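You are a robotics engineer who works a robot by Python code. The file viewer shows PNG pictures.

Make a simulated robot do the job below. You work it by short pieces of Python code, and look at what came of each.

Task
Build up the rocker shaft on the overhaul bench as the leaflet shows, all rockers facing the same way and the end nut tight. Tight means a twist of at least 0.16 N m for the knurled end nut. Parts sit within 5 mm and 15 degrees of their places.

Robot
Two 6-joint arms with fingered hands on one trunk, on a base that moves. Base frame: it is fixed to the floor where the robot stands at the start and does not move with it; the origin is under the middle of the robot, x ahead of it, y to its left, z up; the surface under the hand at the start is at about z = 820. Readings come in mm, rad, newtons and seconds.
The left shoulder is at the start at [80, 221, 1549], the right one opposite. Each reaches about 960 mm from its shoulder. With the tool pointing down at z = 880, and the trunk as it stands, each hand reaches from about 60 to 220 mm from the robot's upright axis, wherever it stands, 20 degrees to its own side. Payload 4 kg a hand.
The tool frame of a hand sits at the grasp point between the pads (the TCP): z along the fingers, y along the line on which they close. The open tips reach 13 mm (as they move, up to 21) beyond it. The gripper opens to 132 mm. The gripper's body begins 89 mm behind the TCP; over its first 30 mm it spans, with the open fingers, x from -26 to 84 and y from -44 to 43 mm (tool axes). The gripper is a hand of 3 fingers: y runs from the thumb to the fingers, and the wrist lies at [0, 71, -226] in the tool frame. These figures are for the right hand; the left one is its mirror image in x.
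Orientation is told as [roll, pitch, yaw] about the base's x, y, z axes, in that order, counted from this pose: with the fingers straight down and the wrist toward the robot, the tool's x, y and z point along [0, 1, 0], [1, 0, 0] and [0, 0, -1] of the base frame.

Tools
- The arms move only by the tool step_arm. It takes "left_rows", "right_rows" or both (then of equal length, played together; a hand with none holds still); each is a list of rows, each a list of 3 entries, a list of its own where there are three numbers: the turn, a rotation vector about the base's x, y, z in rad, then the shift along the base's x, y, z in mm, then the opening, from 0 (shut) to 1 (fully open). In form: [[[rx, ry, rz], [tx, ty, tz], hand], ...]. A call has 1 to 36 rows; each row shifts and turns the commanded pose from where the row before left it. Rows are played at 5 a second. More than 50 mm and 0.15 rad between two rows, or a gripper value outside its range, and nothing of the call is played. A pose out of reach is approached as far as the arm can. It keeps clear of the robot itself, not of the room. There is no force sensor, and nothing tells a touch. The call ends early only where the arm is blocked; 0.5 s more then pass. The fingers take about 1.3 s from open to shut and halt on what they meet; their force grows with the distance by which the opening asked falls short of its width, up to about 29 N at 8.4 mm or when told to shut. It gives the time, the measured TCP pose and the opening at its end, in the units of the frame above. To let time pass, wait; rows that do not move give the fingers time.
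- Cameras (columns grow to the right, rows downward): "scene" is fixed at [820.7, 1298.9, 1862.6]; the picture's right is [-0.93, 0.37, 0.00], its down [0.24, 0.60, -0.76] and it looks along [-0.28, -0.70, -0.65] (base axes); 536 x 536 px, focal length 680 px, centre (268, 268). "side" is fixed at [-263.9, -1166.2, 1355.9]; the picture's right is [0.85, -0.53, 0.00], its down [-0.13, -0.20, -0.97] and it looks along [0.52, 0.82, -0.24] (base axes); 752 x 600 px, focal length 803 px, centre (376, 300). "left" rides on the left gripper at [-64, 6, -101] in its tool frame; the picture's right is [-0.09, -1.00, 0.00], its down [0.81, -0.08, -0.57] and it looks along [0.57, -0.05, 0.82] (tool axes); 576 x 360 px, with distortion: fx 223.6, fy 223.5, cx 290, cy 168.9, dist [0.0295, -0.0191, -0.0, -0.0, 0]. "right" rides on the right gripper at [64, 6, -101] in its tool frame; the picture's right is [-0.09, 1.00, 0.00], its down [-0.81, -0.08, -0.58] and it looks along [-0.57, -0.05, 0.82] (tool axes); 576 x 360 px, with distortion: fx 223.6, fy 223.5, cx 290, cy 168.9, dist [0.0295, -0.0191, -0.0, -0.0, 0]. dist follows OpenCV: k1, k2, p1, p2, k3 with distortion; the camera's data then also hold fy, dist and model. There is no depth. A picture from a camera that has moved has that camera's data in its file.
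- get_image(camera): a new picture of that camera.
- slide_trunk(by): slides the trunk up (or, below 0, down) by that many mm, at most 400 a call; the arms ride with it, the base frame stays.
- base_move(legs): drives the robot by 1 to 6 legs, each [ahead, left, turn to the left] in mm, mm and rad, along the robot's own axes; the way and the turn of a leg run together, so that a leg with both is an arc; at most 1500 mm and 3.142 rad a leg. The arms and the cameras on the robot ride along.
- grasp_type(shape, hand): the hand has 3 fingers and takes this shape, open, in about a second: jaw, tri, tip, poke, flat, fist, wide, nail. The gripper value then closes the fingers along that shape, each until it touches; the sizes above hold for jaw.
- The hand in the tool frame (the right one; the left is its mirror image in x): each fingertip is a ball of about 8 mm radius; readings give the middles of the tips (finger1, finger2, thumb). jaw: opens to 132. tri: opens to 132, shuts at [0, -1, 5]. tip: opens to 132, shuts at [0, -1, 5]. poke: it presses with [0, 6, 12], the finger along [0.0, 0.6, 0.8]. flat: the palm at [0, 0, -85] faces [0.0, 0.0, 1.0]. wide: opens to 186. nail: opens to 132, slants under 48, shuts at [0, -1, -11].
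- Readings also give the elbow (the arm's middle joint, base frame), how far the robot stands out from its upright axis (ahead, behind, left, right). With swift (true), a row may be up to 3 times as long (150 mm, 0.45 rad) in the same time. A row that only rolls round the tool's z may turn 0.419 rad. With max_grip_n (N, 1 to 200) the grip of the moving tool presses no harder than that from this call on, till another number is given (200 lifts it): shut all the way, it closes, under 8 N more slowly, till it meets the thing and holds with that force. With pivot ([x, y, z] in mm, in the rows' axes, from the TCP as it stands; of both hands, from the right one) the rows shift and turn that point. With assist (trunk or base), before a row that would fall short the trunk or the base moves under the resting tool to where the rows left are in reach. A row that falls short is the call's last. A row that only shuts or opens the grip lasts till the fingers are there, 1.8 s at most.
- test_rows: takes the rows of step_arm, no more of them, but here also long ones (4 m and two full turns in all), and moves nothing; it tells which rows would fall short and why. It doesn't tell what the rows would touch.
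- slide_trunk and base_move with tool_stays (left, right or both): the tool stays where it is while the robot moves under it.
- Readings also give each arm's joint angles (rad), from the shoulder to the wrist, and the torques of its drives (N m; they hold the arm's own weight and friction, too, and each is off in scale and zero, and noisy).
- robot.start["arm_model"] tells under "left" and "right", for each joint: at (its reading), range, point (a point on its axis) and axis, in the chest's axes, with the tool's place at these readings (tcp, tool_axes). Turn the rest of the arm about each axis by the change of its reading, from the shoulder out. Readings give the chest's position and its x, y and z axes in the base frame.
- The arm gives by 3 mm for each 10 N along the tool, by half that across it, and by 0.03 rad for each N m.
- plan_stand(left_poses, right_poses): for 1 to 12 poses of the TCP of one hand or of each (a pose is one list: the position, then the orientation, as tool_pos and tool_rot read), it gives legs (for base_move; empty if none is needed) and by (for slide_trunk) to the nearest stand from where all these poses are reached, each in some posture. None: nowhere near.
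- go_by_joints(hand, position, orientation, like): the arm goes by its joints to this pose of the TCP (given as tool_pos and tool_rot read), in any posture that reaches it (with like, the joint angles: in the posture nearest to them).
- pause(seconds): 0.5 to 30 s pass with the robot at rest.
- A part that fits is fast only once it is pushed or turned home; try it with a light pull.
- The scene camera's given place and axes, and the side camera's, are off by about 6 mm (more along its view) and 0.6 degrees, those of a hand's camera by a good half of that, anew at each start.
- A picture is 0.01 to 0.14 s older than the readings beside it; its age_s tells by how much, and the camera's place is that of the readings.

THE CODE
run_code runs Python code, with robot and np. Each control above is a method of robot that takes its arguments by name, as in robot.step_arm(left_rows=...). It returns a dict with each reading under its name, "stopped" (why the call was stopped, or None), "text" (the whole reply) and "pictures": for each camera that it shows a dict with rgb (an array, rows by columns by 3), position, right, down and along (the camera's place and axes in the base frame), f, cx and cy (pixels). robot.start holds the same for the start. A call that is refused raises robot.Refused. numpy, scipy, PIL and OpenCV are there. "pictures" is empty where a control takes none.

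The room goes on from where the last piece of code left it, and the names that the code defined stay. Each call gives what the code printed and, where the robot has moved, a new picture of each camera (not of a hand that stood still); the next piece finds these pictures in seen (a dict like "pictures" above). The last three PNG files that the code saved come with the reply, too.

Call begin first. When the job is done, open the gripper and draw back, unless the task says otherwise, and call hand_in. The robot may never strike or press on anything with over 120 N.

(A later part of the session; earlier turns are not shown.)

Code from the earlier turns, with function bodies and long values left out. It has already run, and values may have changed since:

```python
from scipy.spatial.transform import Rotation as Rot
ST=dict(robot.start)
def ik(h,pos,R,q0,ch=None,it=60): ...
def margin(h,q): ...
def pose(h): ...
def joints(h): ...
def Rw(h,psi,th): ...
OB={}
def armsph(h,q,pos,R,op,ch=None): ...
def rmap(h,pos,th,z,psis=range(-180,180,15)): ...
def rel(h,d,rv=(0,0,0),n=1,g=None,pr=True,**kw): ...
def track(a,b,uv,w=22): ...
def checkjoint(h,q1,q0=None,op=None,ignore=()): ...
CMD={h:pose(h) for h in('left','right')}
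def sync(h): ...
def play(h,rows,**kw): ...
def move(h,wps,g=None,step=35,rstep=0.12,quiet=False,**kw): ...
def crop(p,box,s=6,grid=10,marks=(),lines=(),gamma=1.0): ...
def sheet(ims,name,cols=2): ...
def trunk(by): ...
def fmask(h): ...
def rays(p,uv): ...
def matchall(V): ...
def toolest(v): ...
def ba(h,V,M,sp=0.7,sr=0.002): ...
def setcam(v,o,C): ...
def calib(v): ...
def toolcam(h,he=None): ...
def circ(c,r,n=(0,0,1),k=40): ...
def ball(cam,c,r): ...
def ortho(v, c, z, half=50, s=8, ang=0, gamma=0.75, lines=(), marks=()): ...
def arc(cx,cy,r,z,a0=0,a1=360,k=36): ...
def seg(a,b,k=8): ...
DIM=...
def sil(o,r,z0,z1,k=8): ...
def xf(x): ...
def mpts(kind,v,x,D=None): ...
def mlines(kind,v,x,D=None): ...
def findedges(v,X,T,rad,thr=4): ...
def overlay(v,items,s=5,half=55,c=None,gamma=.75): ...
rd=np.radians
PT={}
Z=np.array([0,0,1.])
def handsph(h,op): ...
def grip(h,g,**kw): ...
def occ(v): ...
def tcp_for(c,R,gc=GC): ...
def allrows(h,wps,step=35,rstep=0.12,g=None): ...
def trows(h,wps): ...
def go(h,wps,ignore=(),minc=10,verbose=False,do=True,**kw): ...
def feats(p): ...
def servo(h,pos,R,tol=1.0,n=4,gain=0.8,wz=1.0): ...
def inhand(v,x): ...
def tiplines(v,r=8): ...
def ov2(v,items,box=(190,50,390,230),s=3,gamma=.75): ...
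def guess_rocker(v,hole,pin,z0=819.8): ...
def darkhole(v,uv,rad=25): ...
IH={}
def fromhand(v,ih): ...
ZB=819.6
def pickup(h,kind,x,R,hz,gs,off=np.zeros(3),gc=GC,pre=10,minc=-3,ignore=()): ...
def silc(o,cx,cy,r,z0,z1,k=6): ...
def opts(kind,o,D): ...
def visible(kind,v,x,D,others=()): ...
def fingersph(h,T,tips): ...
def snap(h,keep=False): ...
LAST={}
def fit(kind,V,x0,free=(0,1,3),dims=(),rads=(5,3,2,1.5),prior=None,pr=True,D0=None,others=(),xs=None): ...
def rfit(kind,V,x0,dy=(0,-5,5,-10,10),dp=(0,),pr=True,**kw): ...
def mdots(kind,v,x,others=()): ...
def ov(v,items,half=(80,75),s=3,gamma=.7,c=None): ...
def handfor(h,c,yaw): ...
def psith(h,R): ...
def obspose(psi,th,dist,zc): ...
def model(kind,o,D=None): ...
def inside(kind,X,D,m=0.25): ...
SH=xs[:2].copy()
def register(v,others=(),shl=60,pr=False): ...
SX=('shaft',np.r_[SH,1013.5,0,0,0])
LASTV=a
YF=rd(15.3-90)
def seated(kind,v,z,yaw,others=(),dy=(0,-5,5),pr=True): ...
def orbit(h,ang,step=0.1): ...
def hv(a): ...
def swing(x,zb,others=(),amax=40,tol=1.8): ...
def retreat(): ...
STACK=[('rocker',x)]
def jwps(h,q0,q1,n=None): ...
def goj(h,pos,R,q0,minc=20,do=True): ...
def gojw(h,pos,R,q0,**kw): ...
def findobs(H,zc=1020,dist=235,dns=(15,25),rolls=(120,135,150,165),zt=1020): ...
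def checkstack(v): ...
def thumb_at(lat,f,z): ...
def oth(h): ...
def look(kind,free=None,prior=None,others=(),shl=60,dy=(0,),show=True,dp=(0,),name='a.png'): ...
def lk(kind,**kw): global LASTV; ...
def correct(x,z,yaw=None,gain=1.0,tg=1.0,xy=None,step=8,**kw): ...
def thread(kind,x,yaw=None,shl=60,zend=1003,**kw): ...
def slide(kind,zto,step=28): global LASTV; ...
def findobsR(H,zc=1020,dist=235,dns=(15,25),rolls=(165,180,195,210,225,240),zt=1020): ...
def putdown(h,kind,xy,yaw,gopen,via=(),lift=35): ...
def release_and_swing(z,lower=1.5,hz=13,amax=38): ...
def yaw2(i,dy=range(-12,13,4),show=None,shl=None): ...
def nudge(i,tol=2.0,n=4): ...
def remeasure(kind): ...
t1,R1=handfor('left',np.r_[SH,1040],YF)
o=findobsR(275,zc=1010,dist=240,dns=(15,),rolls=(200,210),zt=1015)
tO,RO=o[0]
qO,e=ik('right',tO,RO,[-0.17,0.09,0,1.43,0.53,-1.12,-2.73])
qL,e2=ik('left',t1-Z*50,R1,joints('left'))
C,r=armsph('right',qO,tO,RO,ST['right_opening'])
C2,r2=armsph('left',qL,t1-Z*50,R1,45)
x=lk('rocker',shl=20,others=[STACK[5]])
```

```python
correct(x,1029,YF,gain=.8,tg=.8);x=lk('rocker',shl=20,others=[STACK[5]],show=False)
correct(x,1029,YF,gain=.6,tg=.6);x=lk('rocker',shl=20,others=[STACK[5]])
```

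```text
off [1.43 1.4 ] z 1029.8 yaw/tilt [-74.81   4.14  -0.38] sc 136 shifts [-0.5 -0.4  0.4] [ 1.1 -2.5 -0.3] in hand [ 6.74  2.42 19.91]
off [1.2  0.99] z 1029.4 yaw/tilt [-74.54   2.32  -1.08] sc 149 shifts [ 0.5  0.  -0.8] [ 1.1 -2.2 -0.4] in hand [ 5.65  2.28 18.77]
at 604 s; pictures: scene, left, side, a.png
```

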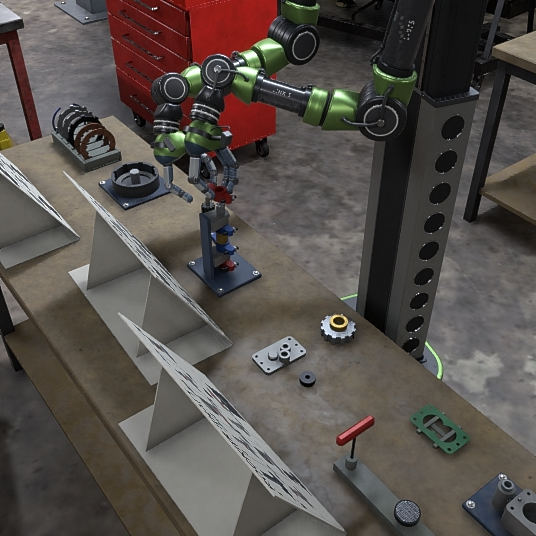

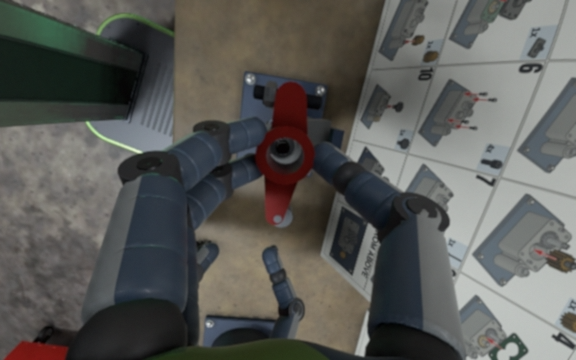

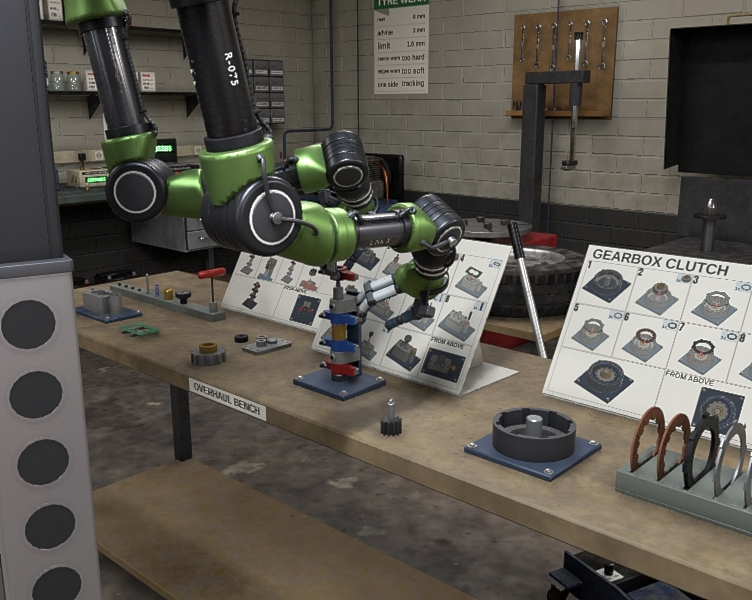

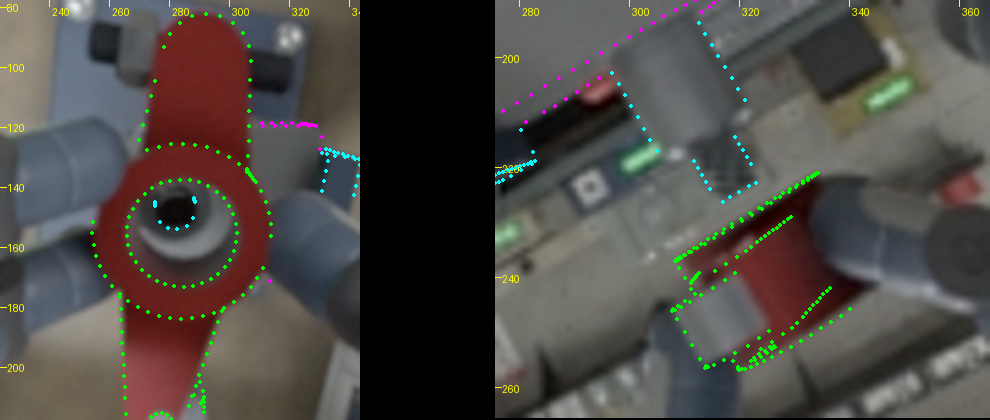

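```python
for i in range(3):
    correct(x,1018,YF,gain=.7,tg=.5);x=lk('rocker',shl=20,others=[STACK[5]],show=(i==2))
    if np.linalg.norm(x[:2]-SH)<0.7 and np.degrees(np.hypot(x[4],x[5]))<1.2 and x[2]<1019.5:
        x=lk('rocker',shl=20,others=[STACK[5]]);break
```

```text
off [-0.58  0.29] z 1024.4 yaw/tilt [-74.51   2.04  -0.54] sc 111 shifts [-1.7 -1.3  4.2] [ 1.  -2.7  0.3] in hand [ 4.95  2.32 17.75]
off [ 0.59 -1.38] z 1011.7 yaw/tilt [-75.24   0.01  -0.03] sc 133 shifts [-0.5  0.1  1.4] [ 1.1 -2.3 -0.1] in hand [ 6.97  2.12 20.04]
off [-0.11 -1.8 ] z 1017.0 yaw/tilt [-75.05  -3.05   0.3 ] sc 109 shifts [ 0.2 -1.1  2.5] [ 1.1 -2.5 -0.5] in hand [ 8.51  2.4  21.12]
at 606 s; pictures: scene, left, side, a.png
```

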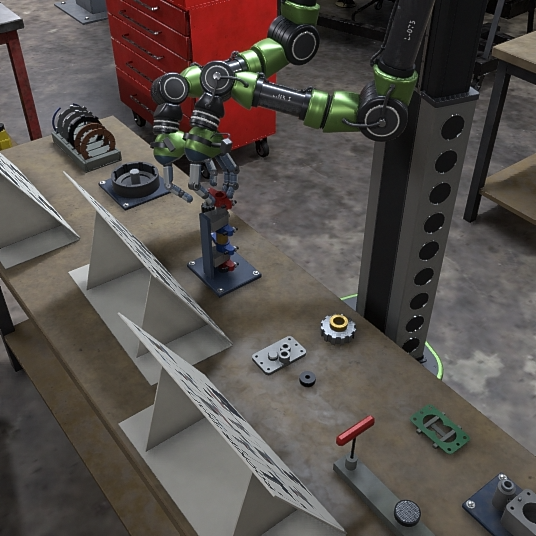

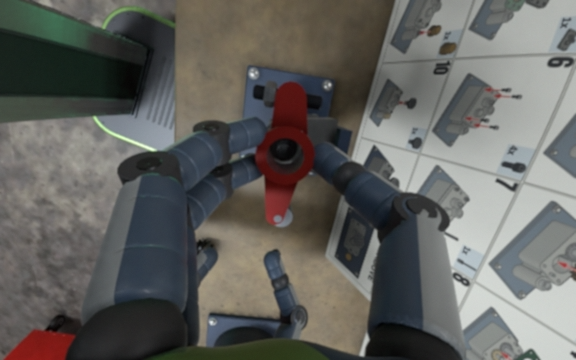

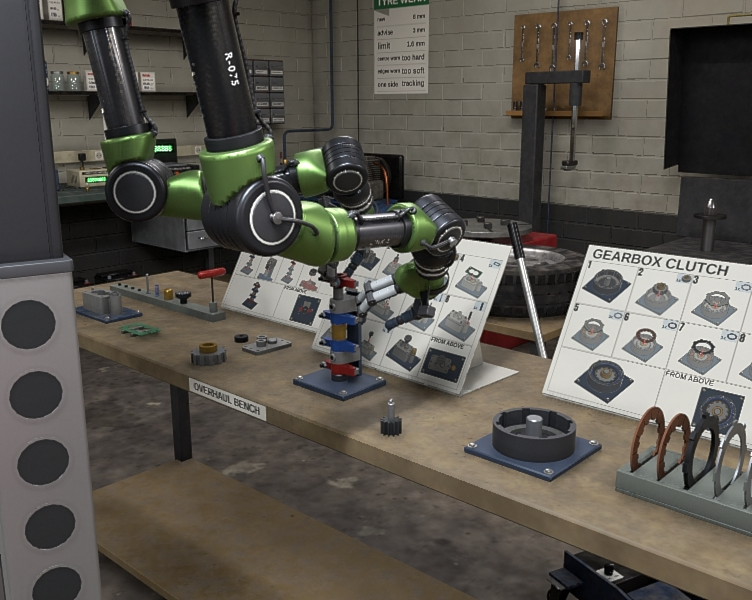

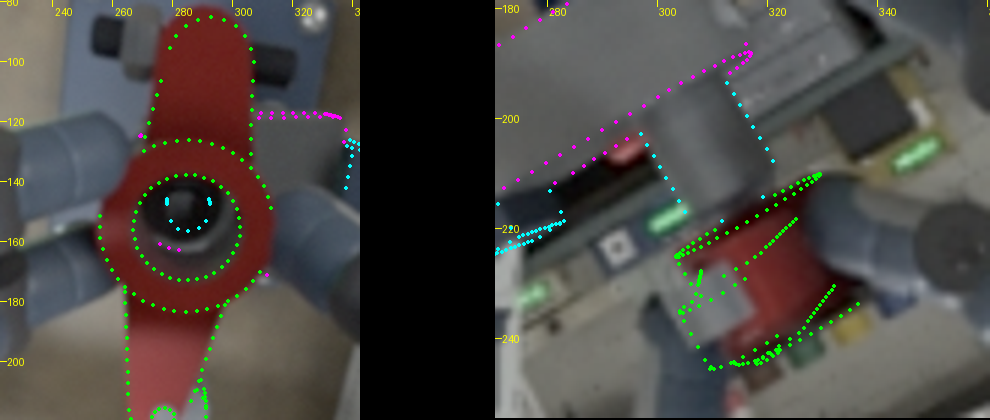

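```python
Q0=Rot.from_rotvec([rd(1.9),0,0]).as_matrix()@Rot.from_rotvec([0,0,YF]).as_matrix()
IHF=(np.array([6.45,2.27,19.6]),R1.T@Q0)
def shiftv(v,d):
    v['position']=v['position']+d;v['T']=(v['T'][0]+d,v['T'][1]);v['dlat']=v.get('dlat',0)+d
    n=len(v['tips'])*17;v['sph']=(np.vstack([v['sph'][0][:n]+d,v['sph'][0][n:]]),v['sph'][1])
def lk2(show=True):
    global LASTV
    a=snap('left');b=snap('right');a['dlat']=np.zeros(3)
    xp=fromhand(a,IHF);register(b,[('rocker',xp),STACK[5]],20)
    xb=fit('rocker',[b],xp,free=(0,2),prior={0:2,2:3},others=[SX,STACK[5]],rads=(4,2.5,1.5),pr=False);sb=LAST['score']
    shiftv(a,np.array([0,0,xb[2]-xp[2]]));xp=fromhand(a,IHF)
    xs=np.r_[SH,1013.5,0,0,0]
    x2=fit('shaft',[a],xs,free=(0,1),prior={0:2.,1:2.},D0=dict(shl=20),others=[('rocker',xp),STACK[5]],pr=False,rads=(4,2.5,1.5))
    shiftv(a,xs[:3]-x2[:3]);x=fromhand(a,IHF);LASTV=a;IH['left']=IHF
    print('off',x[:2]-SH,'z %.1f'%x[2],np.degrees(x[3:]),'right cam dx %.2f'%(xb[0]-SH[0]),'shift',a['dlat'],'sc %.0f'%sb)
    if show: sheet([ov(a,[('rocker',x),SX,STACK[5]],half=(45,45),s=6,c=x[:3]+[0,0,10],gamma=.55),ov(b,[('rocker',x),SX,STACK[5]],half=(45,38),s=7,c=x[:3]+[0,0,0],gamma=.7)],'a.png')
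    return x
x=lk2()
```

```text
off [ 0.42 -0.4 ] z 1016.2 [-74.8    0.2    1.95] right cam dx -0.28 shift [ 1.04 -1.12 -0.48] sc 64
at 606 s; pictures: a.png
```

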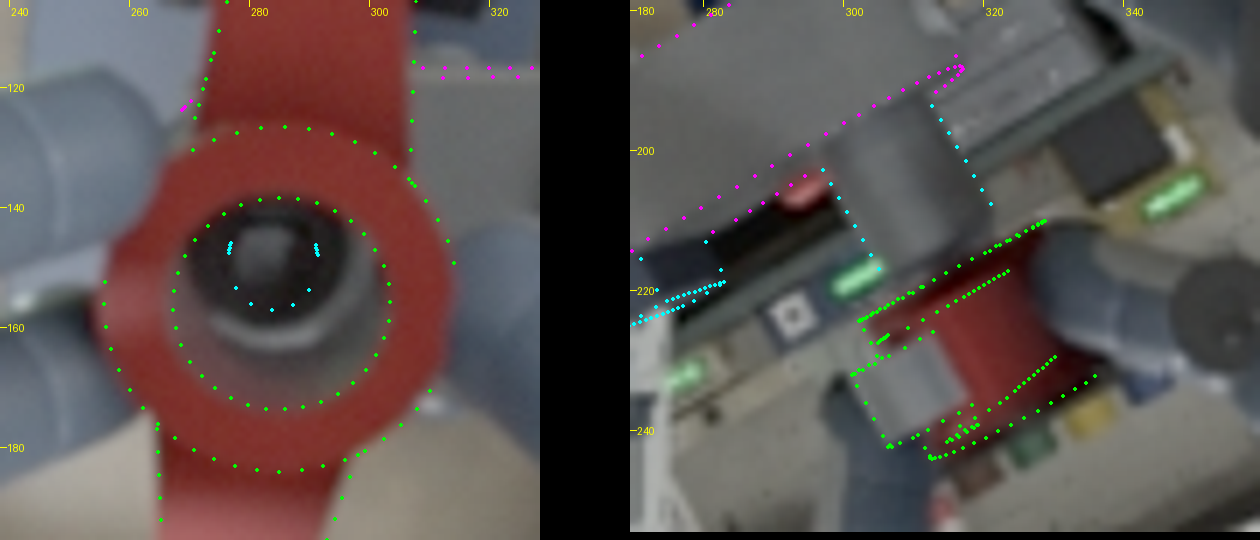

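```python
Q0=Rot.from_rotvec([rd(1.9),rd(-1.7),0]).as_matrix()@Rot.from_rotvec([0,0,YF]).as_matrix()
IHF=(IHF[0],R1.T@Q0)
x=lk2(False)
rel('left',[0,0,1010-x[2]],n=3);x=lk2()
```

```text
off [ 0.42 -0.43] z 1016.1 [-74.77   0.2    0.25] right cam dx -0.09 shift [ 1.04 -1.14 -0.54] sc 61
cmd [ 0.   0.  -6.1] got [ 0.7 -2.  -4.6] rot [-2. -2.  0.] pos [ 461.8  118.9 1032.3] open 28.2 t 607.1
off [-0.07 -0.13] z 1012.3 [-74.79   0.13   0.12] right cam dx 0.90 shift [-0.53 -0.11  0.44] sc 63
at 607 s; pictures: scene, left, side, a.png
```

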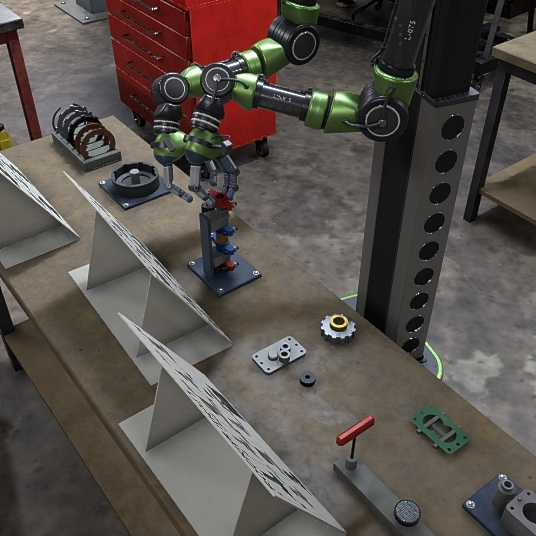

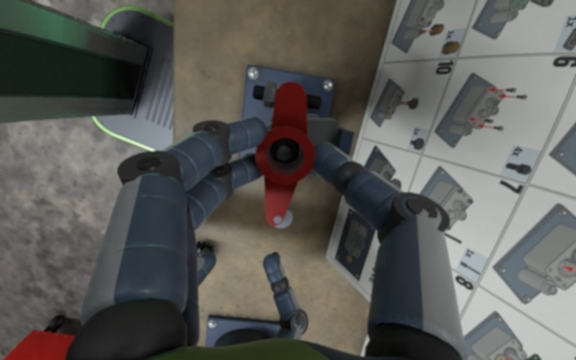

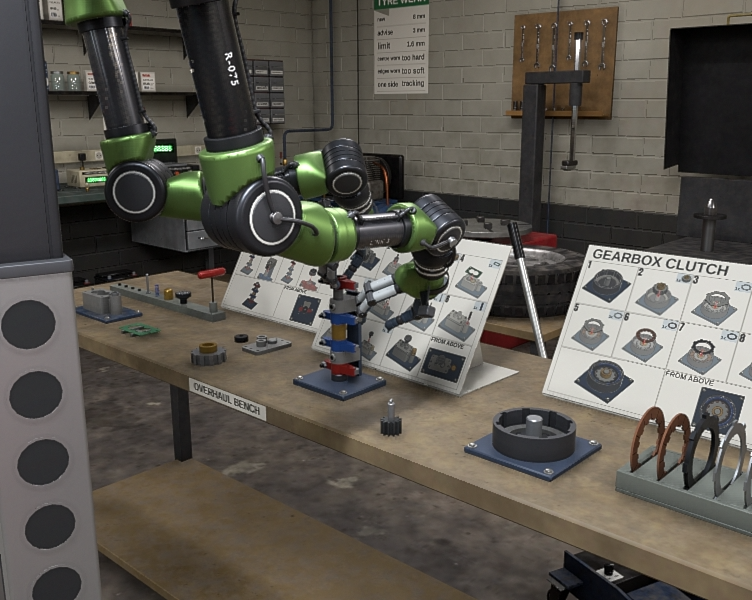

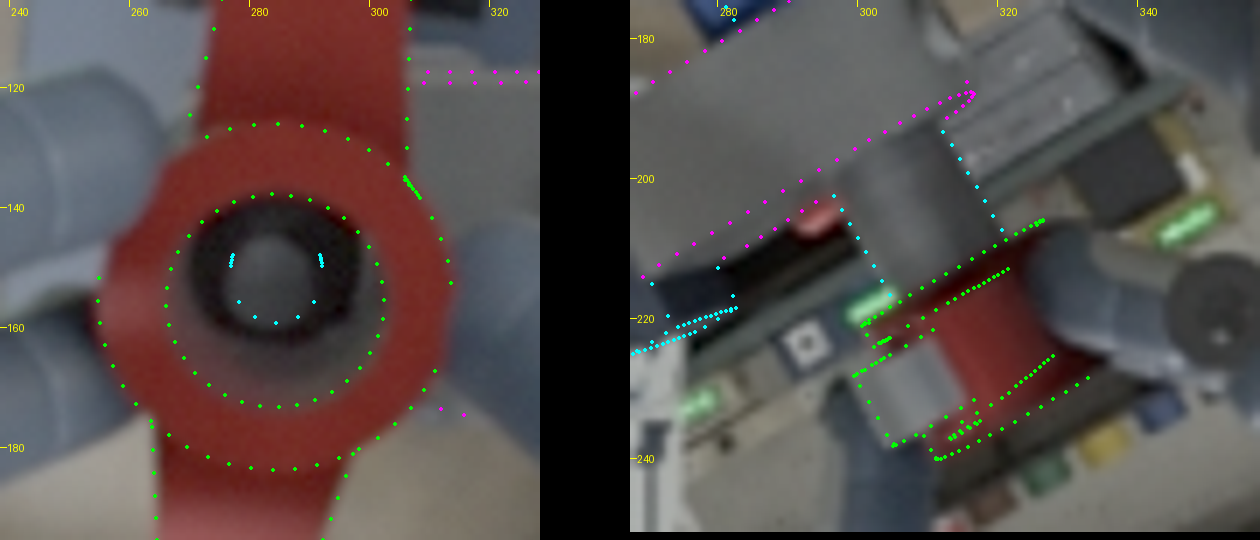

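```python
rel('left',[0,0,-6],n=3);x=lk2(False)
if x[2]<1008.5:
    rel('left',[0,0,997-x[2]],n=3);x=lk2()
print(CMD['left'][0]-pose('left')[0])
```

```text
cmd [ 0  0 -6] got [ 0.7 -0.6 -6.1] rot [ 2.  2. -0.] pos [ 462.5  118.3 1026.2] open 28.2 t 608.1
off [-0.29 -0.41] z 1005.8 [-74.74   0.17   0.22] right cam dx 0.62 shift [-0.87 -0.24 -0.09] sc 73
cmd [ 0.    0.   -8.75] got [-0.6  0.8 -8.9] rot [0. 0. 0.] pos [ 461.9  119.1 1017.3] open 28.2 t 609.0
off [-0.06 -0.65] z 997.4 [-74.7    0.22   0.24] right cam dx 0.77 shift [-0.27  0.   -0.1 ] sc 103
[-0.3  -1.77 -0.89]
at 609 s; pictures: scene, left, side, a.png
```

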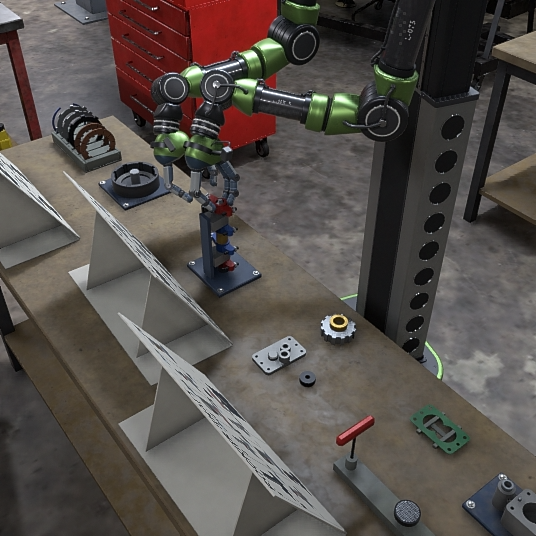

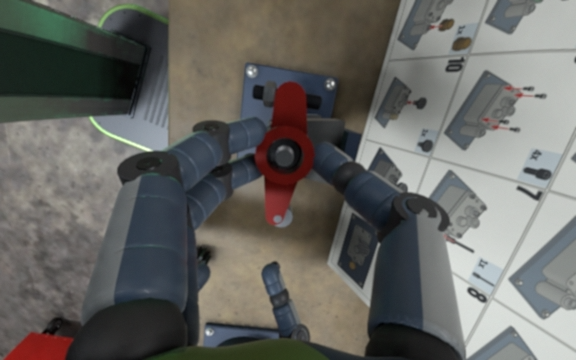

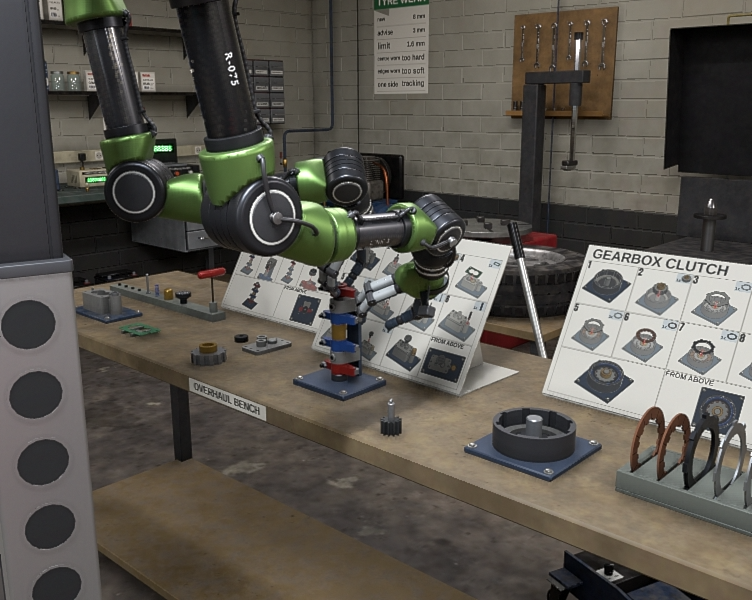

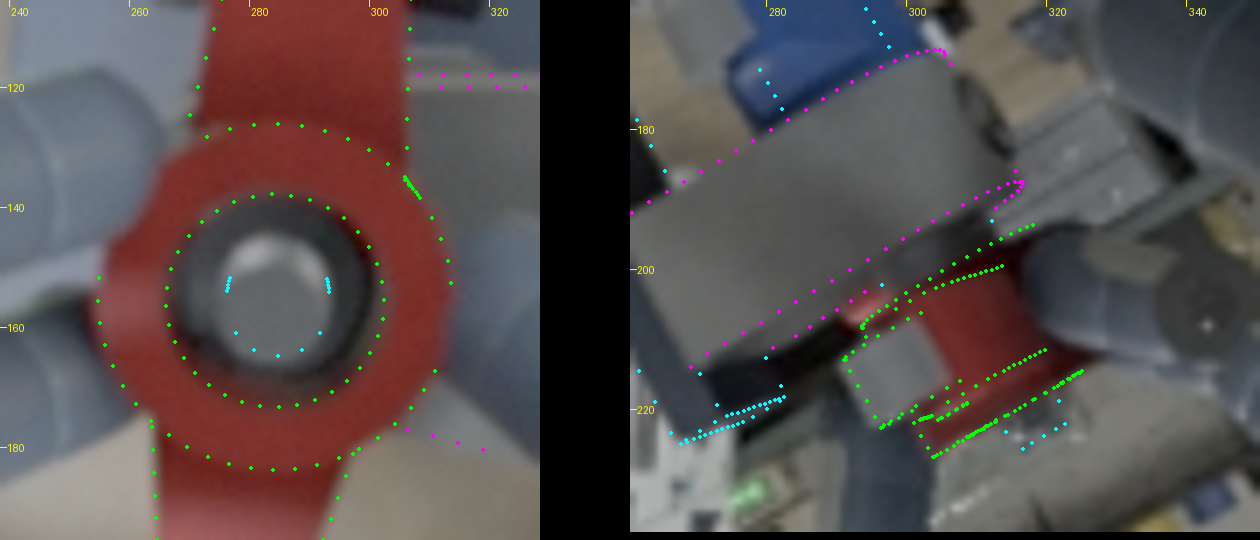

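```python
rel('left',[0,0,-6],n=3);x=lk2(False)
print(np.array(ST['left_fingertips']))
grip('left',0.23);grip('left',0.28)
print(np.array(ST['left_fingertips']), ST['left_opening'])
x=lk2()
```

```text
cmd [ 0  0 -6] got [-0.1 -0.5 -6.2] rot [0. 0. 0.] pos [ 461.8  118.6 1011.1] open 28.2 t 609.9
off [-0.27 -0.21] z 992.2 [-74.72   0.21   0.22] right cam dx -2.20 shift [-0.35 -0.09  0.9 ] sc 47
[[-11.7  20.5   3.5]
 [ 11.8  21.1   5.3]
 [  0.1 -20.1   2.7]]
left open 30.7 [[-12.1, 21.1, 5.3], [12.2, 22.2, 5.3], [-0.1, -22.7, 2.9]]
left open 37.3 [[-11.7, 26.3, 4.4], [11.8, 25.9, 5.2], [0.1, -26.6, 2.8]]
[[-11.7  26.3   4.4]
 [ 11.8  25.9   5.2]
 [  0.1 -26.6   2.8]] 37.3
off [-0.26  0.13] z 992.4 [-74.73   0.18   0.21] right cam dx 0.73 shift [-0.45  0.54  1.05] sc 74
at 611 s; pictures: scene, left, side, a.png
```

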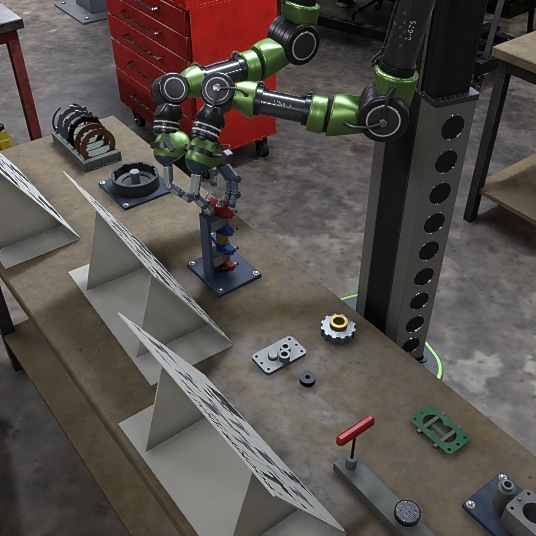

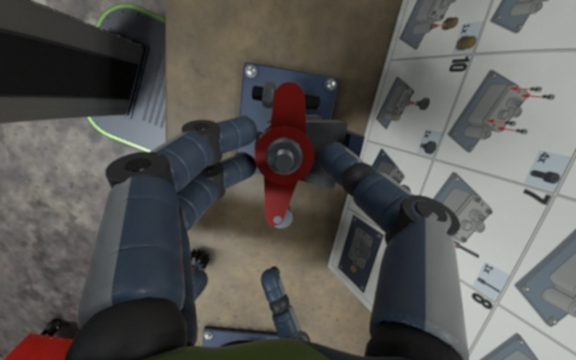

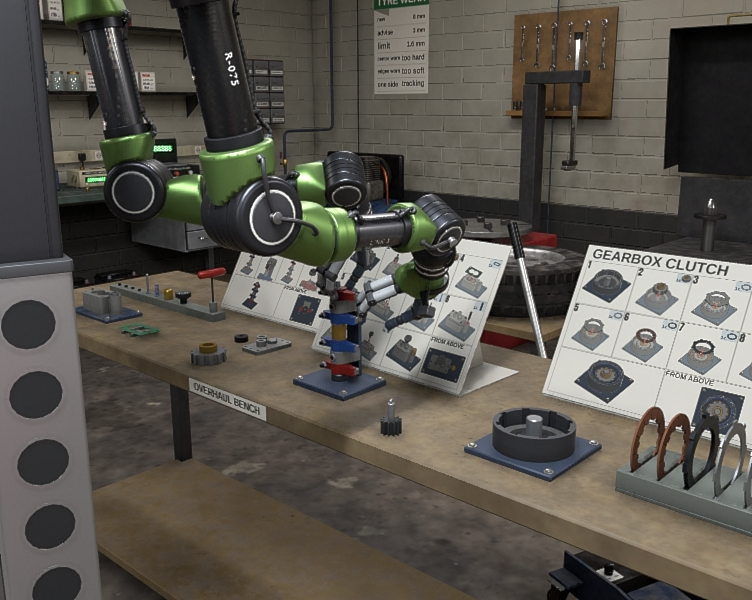

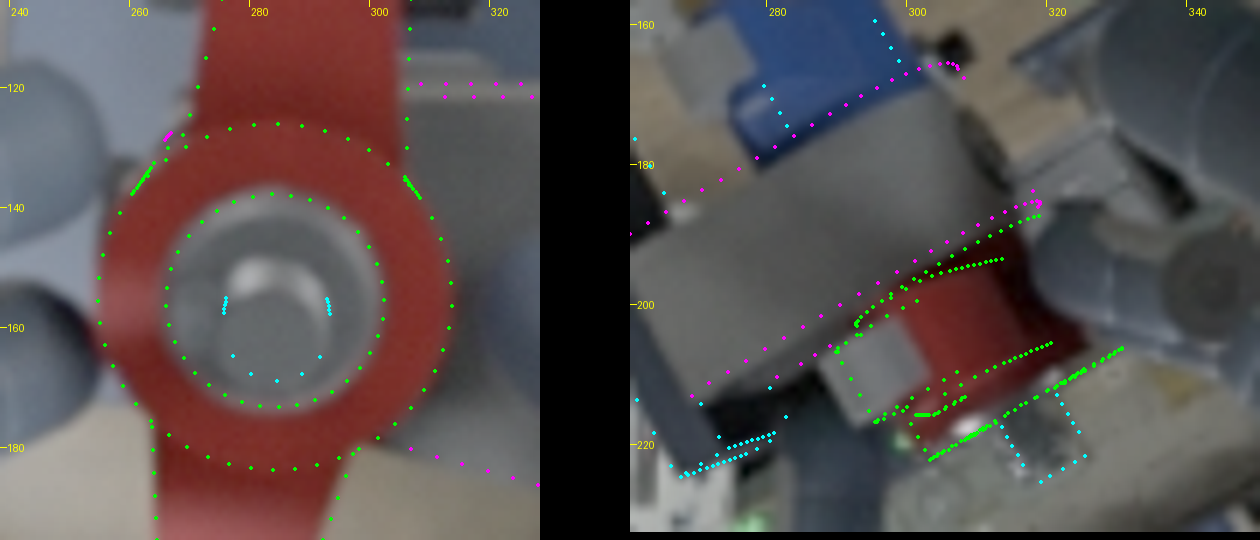

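```python
rel('left',[0,0,45],n=6)
STACK.append(('rocker',np.r_[SH,991,YF,0,0]))
x=yaw2(6,dy=(-3,0,3),show='a.png')
print([(k,round(x[2],1),round(np.degrees(x[3]-YF),1)) for k,x in STACK])
print(DIM)
```

```text
cmd [ 0  0 45] got [-1.5  0.3 42.9] rot [0. 0. 0.] pos [ 460.7  119.3 1054.4] open 37.3 t 613.2
rocker xyz [459.38 119.75 990.35] yaw/tilt [-74.27   0.     0.  ]  med 0.43 inl 199/325
  yaw error 0.4
[('rocker', np.float64(845.0), np.float64(-0.6)), ('ped', np.float64(866.2), np.float64(3.0)), ('rocker', np.float64(891.6), np.float64(0.5)), ('spacer', np.float64(912.5), np.float64(74.7)), ('rocker', np.float64(946.1), np.float64(0.4)), ('ped', np.float64(966.4), np.float64(0.2)), ('rocker', np.float64(990.4), np.float64(0.4))]
{'rh': 9.85, 'ro': 16, 'H': 22, 'za': 16.845752508941843, 'xp': 38.52228863109243, 'rp': 6.029723485554123, 'xa': 29.88381135685636, 'ra': 7.798932959491028, 'w': 10.693463308783878, 'pr': 17, 'pf': 37, 'pw': 22.3, 'PH': 24, 'sr': 14, 'SHt': 31.7, 'nr': 15.5, 'nh': 4.9, 'NH': 12.3, 'shr': 9.8897888363933, 'shl': 60, 'str': 4.6, 'zb': 3.7270162923529826, 'xq': 39.80797439369711, 'yq': 3.221026330543562, 'rq': 2.2299085666304017, 'zq': 18.089592203486117, 'rr': 7.010509352777123, 'zr': 15.339725654877409, 'zr0': 5.646962842230592, 'xq2': 39.85674658567625, 'yq2': 1.232345291530818, 'p0': 37.567774278616504, 'p1': 45.94538788941208, 'pwid': 15.698955768982367, 'pz': -14.538755906931526, 'pyaw': 15.5145661968929, 'st': 11.4, 'plat': -0.2622376211493229}
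at 613 s; pictures: scene, left, side, a.png
```

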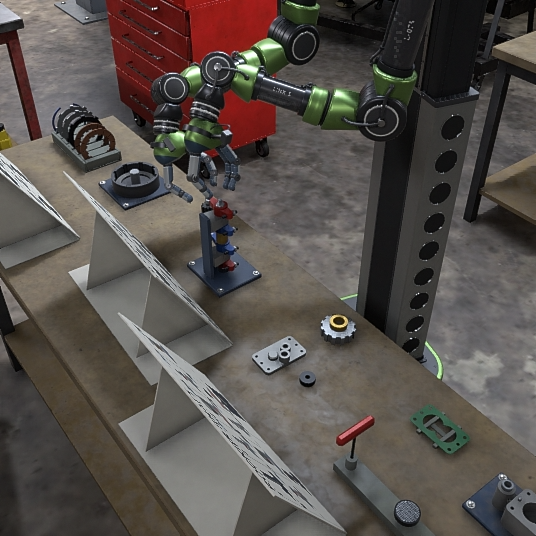

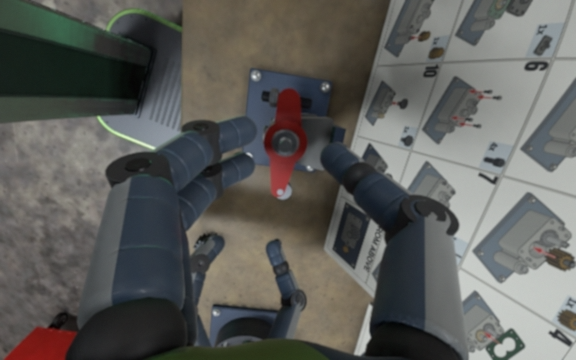

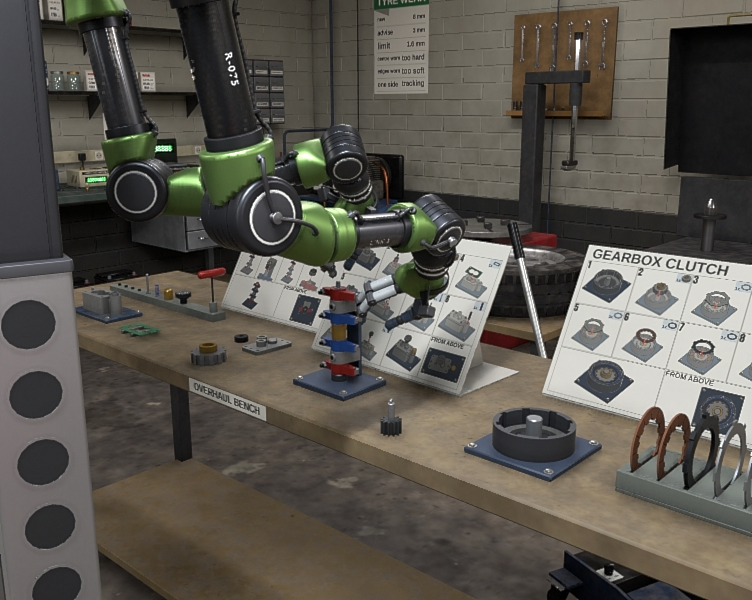

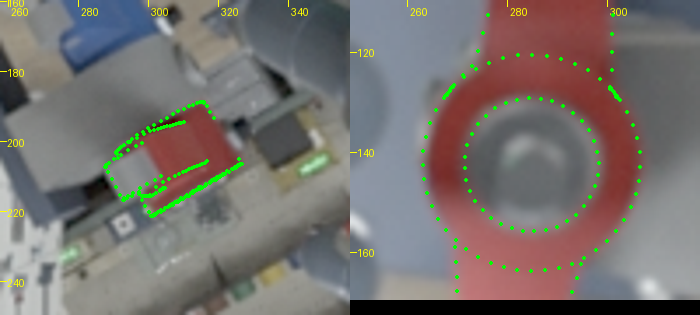

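```python
print(robot.start['arm_model']['left'])
for zt in (1585,):
  for th in (0,-6,6):
    rmap('left',[459.4,119.75,1026],th,zt,range(-180,180,10))
  rmap('right',[459.4,119.75,1026],0,zt,range(-180,180,10))
for zt in (1585,1520,1460,1400,1340):
    rmap('left',[415.8,497.1,834],0,zt,range(-180,180,15))
```

```text
{'at': [0.0, -0.06824, 0.0, 1.88688, 0.0, -2.01062, 0.0], 'range': [[-1.8675, 1.8675], [-1.15192, 2.16421], [0.0, 0.0], [0.03491, 2.56563], [-2.86234, 2.86234], [-2.00713, 2.00713], [-3.00197, 3.00197]], 'point': [[75.7, 219.7, 104.1], [75.9, 219.8, 0.5], [68.6, 219.8, -111.8], [89.2, 220.0, -376.2], [204.7, 220.0, -385.8], [430.0, 220.0, -328.2], [416.8, 220.0, -396.9]], 'axis': [[-0.0026, -0.0007, 1.0], [0.0, -1.0, -0.0007], [0.0, 0.0, 0.0], [0.0, -1.0, -0.0007], [-0.9688, 0.0002, -0.2479], [0.0, -1.0, -0.0007], [0.1882, -0.0007, 0.9821]], 'slides': [False, False, False, False, False, False, False], 'tcp': [478.1, 220.2, -559.6], 'tool_axes': [[0.0, 1.0, 0.0007], [0.8733, -0.0004, 0.4871], [0.4871, 0.0007, -0.8733]]}
l [459.4, 119.75, 1026] th 0 z 1585  -180:0.31(1.8) -170:0.42(1.9) -160:0.53(2.1) -150:0.63(2.2) -140:0.60(2.4) -130:0.41(2.6) -120:0.20(2.8) -90:0.20(-2.8) -80:0.42(-2.6) -70:0.61(-2.4) -60:0.63(-2.2) -50:0.53(-2.1) -40:0.42(-1.9) -30:0.31(-1.8) -20:0.20(-1.6) -10:0.10(-1.5) 150:0.00(1.4) 160:0.10(1.5) 170:0.21(1.6)
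l [459.4, 119.75, 1026] th -6 z 1585  -180:0.39(1.7) -170:0.51(1.9) -160:0.62(2.0) -150:0.63(2.2) -140:0.60(2.4) -130:0.38(2.6) -120:0.15(2.8) -100:0.03(-3.0) -90:0.24(-2.8) -80:0.43(-2.6) -70:0.60(-2.4) -60:0.55(-2.2) -50:0.45(-2.1) -40:0.34(-2.0) -30:0.24(-1.8) -20:0.14(-1.7) -10:0.04(-1.6) 150:0.06(1.3) 160:0.17(1.4) 170:0.28(1.6)
l [459.4, 119.75, 1026] th 6 z 1585  -180:0.24(1.8) -170:0.35(2.0) -160:0.45(2.1) -150:0.55(2.2) -140:0.60(2.4) -130:0.43(2.6) -120:0.23(2.8) -110:0.02(3.0) -90:0.16(-2.8) -80:0.39(-2.6) -70:0.61(-2.4) -60:0.63(-2.2) -50:0.62(-2.0) -40:0.51(-1.9) -30:0.39(-1.7) -20:0.28(-1.6) -10:0.16(-1.4) 0:0.06(-1.3) 160:0.04(1.6) 170:0.14(1.7)
r [459.4, 119.75, 1026] th 0 z 1585  -180:0.67(2.2) -170:0.57(2.0) -160:0.47(1.9) -150:0.37(1.7) -140:0.28(1.6) -130:0.18(1.4) -120:0.09(1.3) -110:0.01(1.1) 20:0.06(-1.2) 30:0.14(-1.4) 40:0.24(-1.5) 50:0.34(-1.7) 60:0.44(-1.8) 70:0.54(-2.0) 80:0.63(-2.1) 90:0.72(-2.3) 100:0.54(-2.5) 110:0.34(-2.7) 120:0.13(-2.9) 140:0.04(3.0) 150:0.26(2.7) 160:0.47(2.5) 170:0.66(2.3)
l [415.8, 497.1, 834] th 0 z 1585  -180:0.46(0.6) -165:0.50(0.8) -150:0.59(1.0) -135:0.71(1.2) -120:0.86(1.5) -105:1.01(1.7) -90:1.05(1.9) -75:0.70(2.3) -60:0.22(2.8) -45:0.08(-2.9) -30:0.59(-2.4) -15:0.97(-2.0) 0:1.03(-1.7) 15:0.90(-1.5) 30:0.75(-1.3) 45:0.62(-1.1) 60:0.52(-0.9) 75:0.46(-0.7) 90:0.32(-0.5) 165:0.21(0.4)
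l [415.8, 497.1, 834] th 0 z 1520  -180:0.17(0.8) -165:0.27(1.0) -150:0.39(1.2) -135:0.53(1.4) -120:0.69(1.6) -105:0.86(1.8) -90:0.89(2.1) -75:0.56(2.4) -60:0.15(2.9) -45:0.03(-3.0) -30:0.46(-2.5) -15:0.81(-2.2) 0:0.90(-1.9) 15:0.73(-1.7) 30:0.57(-1.5) 45:0.42(-1.3) 60:0.30(-1.0) 75:0.19(-0.8) 90:0.11(-0.6) 105:0.06(-0.4) 120:0.03(-0.1) 135:0.03(0.1) 150:0.05(0.3) 165:0.10(0.6)
l [415.8, 497.1, 834] th 0 z 1460  -165:0.10(1.1) -150:0.24(1.3) -135:0.39(1.5) -120:0.55(1.7) -105:0.71(2.0) -90:0.78(2.2) -75:0.47(2.5) -60:0.11(2.9) -45:0.01(-3.0) -30:0.38(-2.6) -15:0.70(-2.3) 0:0.75(-2.0) 15:0.59(-1.8) 30:0.43(-1.6) 45:0.27(-1.4) 60:0.14(-1.2) 75:0.02(-0.9)
l [415.8, 497.1, 834] th 0 z 1400  -150:0.10(1.4) -135:0.25(1.6) -120:0.41(1.8) -105:0.57(2.1) -90:0.69(2.3) -75:0.40(2.6) -60:0.08(2.9) -30:0.32(-2.7) -15:0.62(-2.4) 0:0.61(-2.1) 15:0.45(-1.9) 30:0.29(-1.7) 45:0.14(-1.5)
l [415.8, 497.1, 834] th 0 z 1340  -135:0.13(1.8) -120:0.28(2.0) -105:0.43(2.2) -90:0.56(2.4) -75:0.34(2.7) -60:0.05(3.0) -30:0.27(-2.7) -15:0.54(-2.5) 0:0.47(-2.2) 15:0.32(-2.0) 30:0.17(-1.8) 45:0.01(-1.6)
at 613 s; pictures: none, as the robot has not moved
```

```python
print({k:np.shape(v) for k,v in OB.items()}); print(PT['nut'])
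go('left',[([450,200,1075],Rw('left',-65,-12)),([430,400,1060],Rw('left',-35,0)),([416,497,960],Rw('left',-10,0)),([416,497,890],Rw('left',20,0))],verbose=True,g=0.36)
v=snap('left');xn=fit('nut',[v],np.r_[PT['nut'][:2],ZB,0,0,0],free=(0,1))
sheet([ov(v,[('nut',xn)],half=(90,70),s=5,gamma=.6)],'a.png')
```

```text
{'rockleaf': (2120, 3), 'oilleaf': (2200, 3), 'cluleaf': (2200, 3), 'shaft': (1427, 3), 'post': (2196, 3), 'plate': (725, 3), 'T': (661, 3), 'drum': (1538, 3), 'rack': (2688, 3), 'gear': (190, 3), 'hub': (490, 3), 'cover': (951, 3), 'rack2': (522, 3), 'stack': (4170, 3)}
[415.77 497.12 820.     0.     0.     0.  ]
  wp [ 450.  200. 1075.] [-0.27 -0.08  0.    2.02 -0.57 -1.48 -2.59] err 0.000 mg 0.41 {'shaft': 25, 'post': 45}
  wp [ 430.  400. 1060.] [ 0.38 -0.1   0.    2.01 -0.37 -1.32 -2.57] err 0.000 mg 0.43 {}
  wp [416. 497. 960.] [ 0.57  0.01  0.    1.59 -0.54 -1.15 -2.21] err 0.000 mg 0.80 {}
  wp [416. 497. 890.] [ 0.53  0.14  0.    1.23 -0.71 -1.31 -1.58] err 0.000 mg 0.70 {'cover': 33}
  ok True min margin 0.41 max jump 0.08
left at [417.6 500.9 891.9] err [1.6 3.9 1.9] aerr [2. 1. 2.] open 47.8 t 618.3
nut xyz [415.34 497.62 819.6 ] yaw/tilt [0. 0. 0.]  med 0.34 inl 61/81
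at 618 s; pictures: scene, left, side, a.png
```

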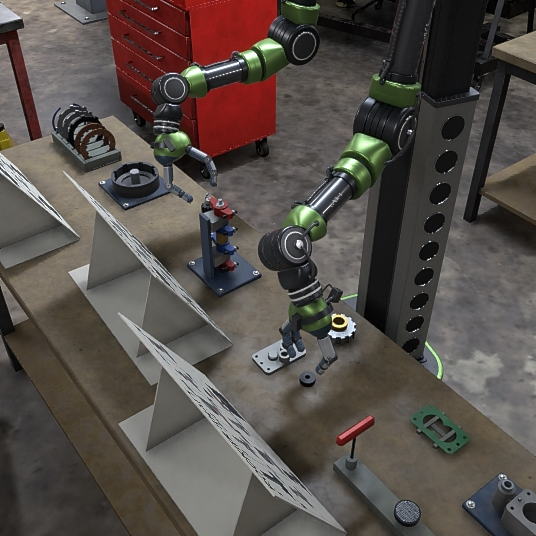

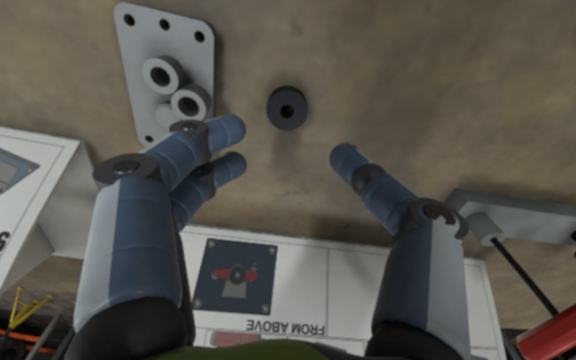

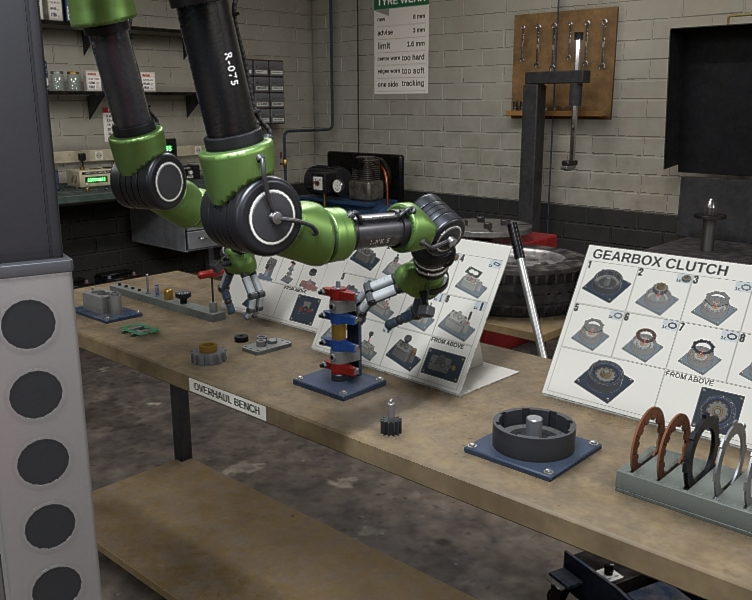

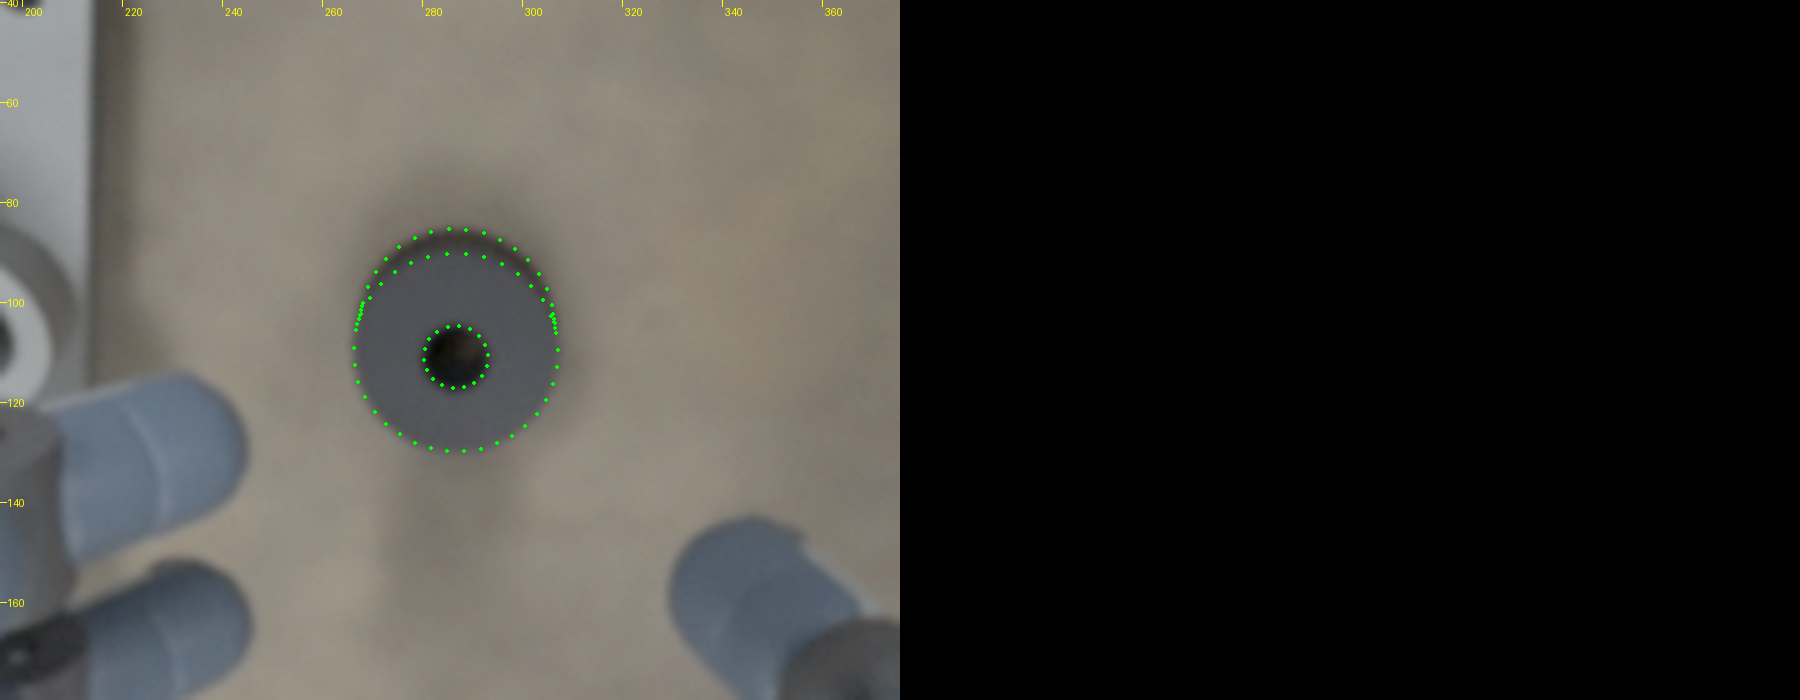

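```python
RN=Rw('left',60,0)@Rot.from_rotvec([rd(-2),0,0]).as_matrix()
tg=tcp_for(np.r_[xn[:2],ZB+9.7],RN)
go('left',[(tg+[0,0,40],RN),(tg+[0,0,14],RN)],verbose=True,g=0.33,minc=3)
v=servo('left',tg+[0,0,14],RN,1.5,n=3)
xn=fit('nut',[v],xn,free=(0,1))
x3=fit('nut',[v],xn,free=(0,1,2))
print(v['tips'], v['T'][0]+v['tips']@v['T'][1].T)
sheet([ov(v,[('nut',xn)],half=(90,70),s=5,gamma=.6)],'a.png')
```

```text
wp [415. 498. 874.] [ 0.56  0.29  0.    0.99 -0.58 -1.62 -1.01] err 0.000 mg 0.39 {'cover': 21, 'bench': 39}
  wp [415. 498. 848.] [ 0.56  0.34  0.    0.84 -0.58 -1.53 -0.95] err 0.000 mg 0.48 {'cover': 5, 'bench': 13}
  ok True min margin 0.39 max jump 0.08
left at [416.8 501.5 848.1] err [2.29 3.4  0.23] aerr [-1.  7. -2.] open 43.6 t 620.2
servo 1 err [ 1.01 -0.08 -0.49] aerr [-2. -0. -1.]
nut xyz [415.78 498.02 819.6 ] yaw/tilt [0. 0. 0.]  med 0.35 inl 65/81
nut xyz [415.38 497.31 821.31] yaw/tilt [0. 0. 0.]  med 0.21 inl 78/81
[[-11.8  30.7   4.3]
 [ 12.   29.2   5.3]
 [ -0.2 -31.5   4.4]] [[436.29 472.36 844.2 ]
 [446.95 493.68 843.11]
 [388.31 513.53 841.85]]
at 621 s; pictures: scene, left, side, a.png
```

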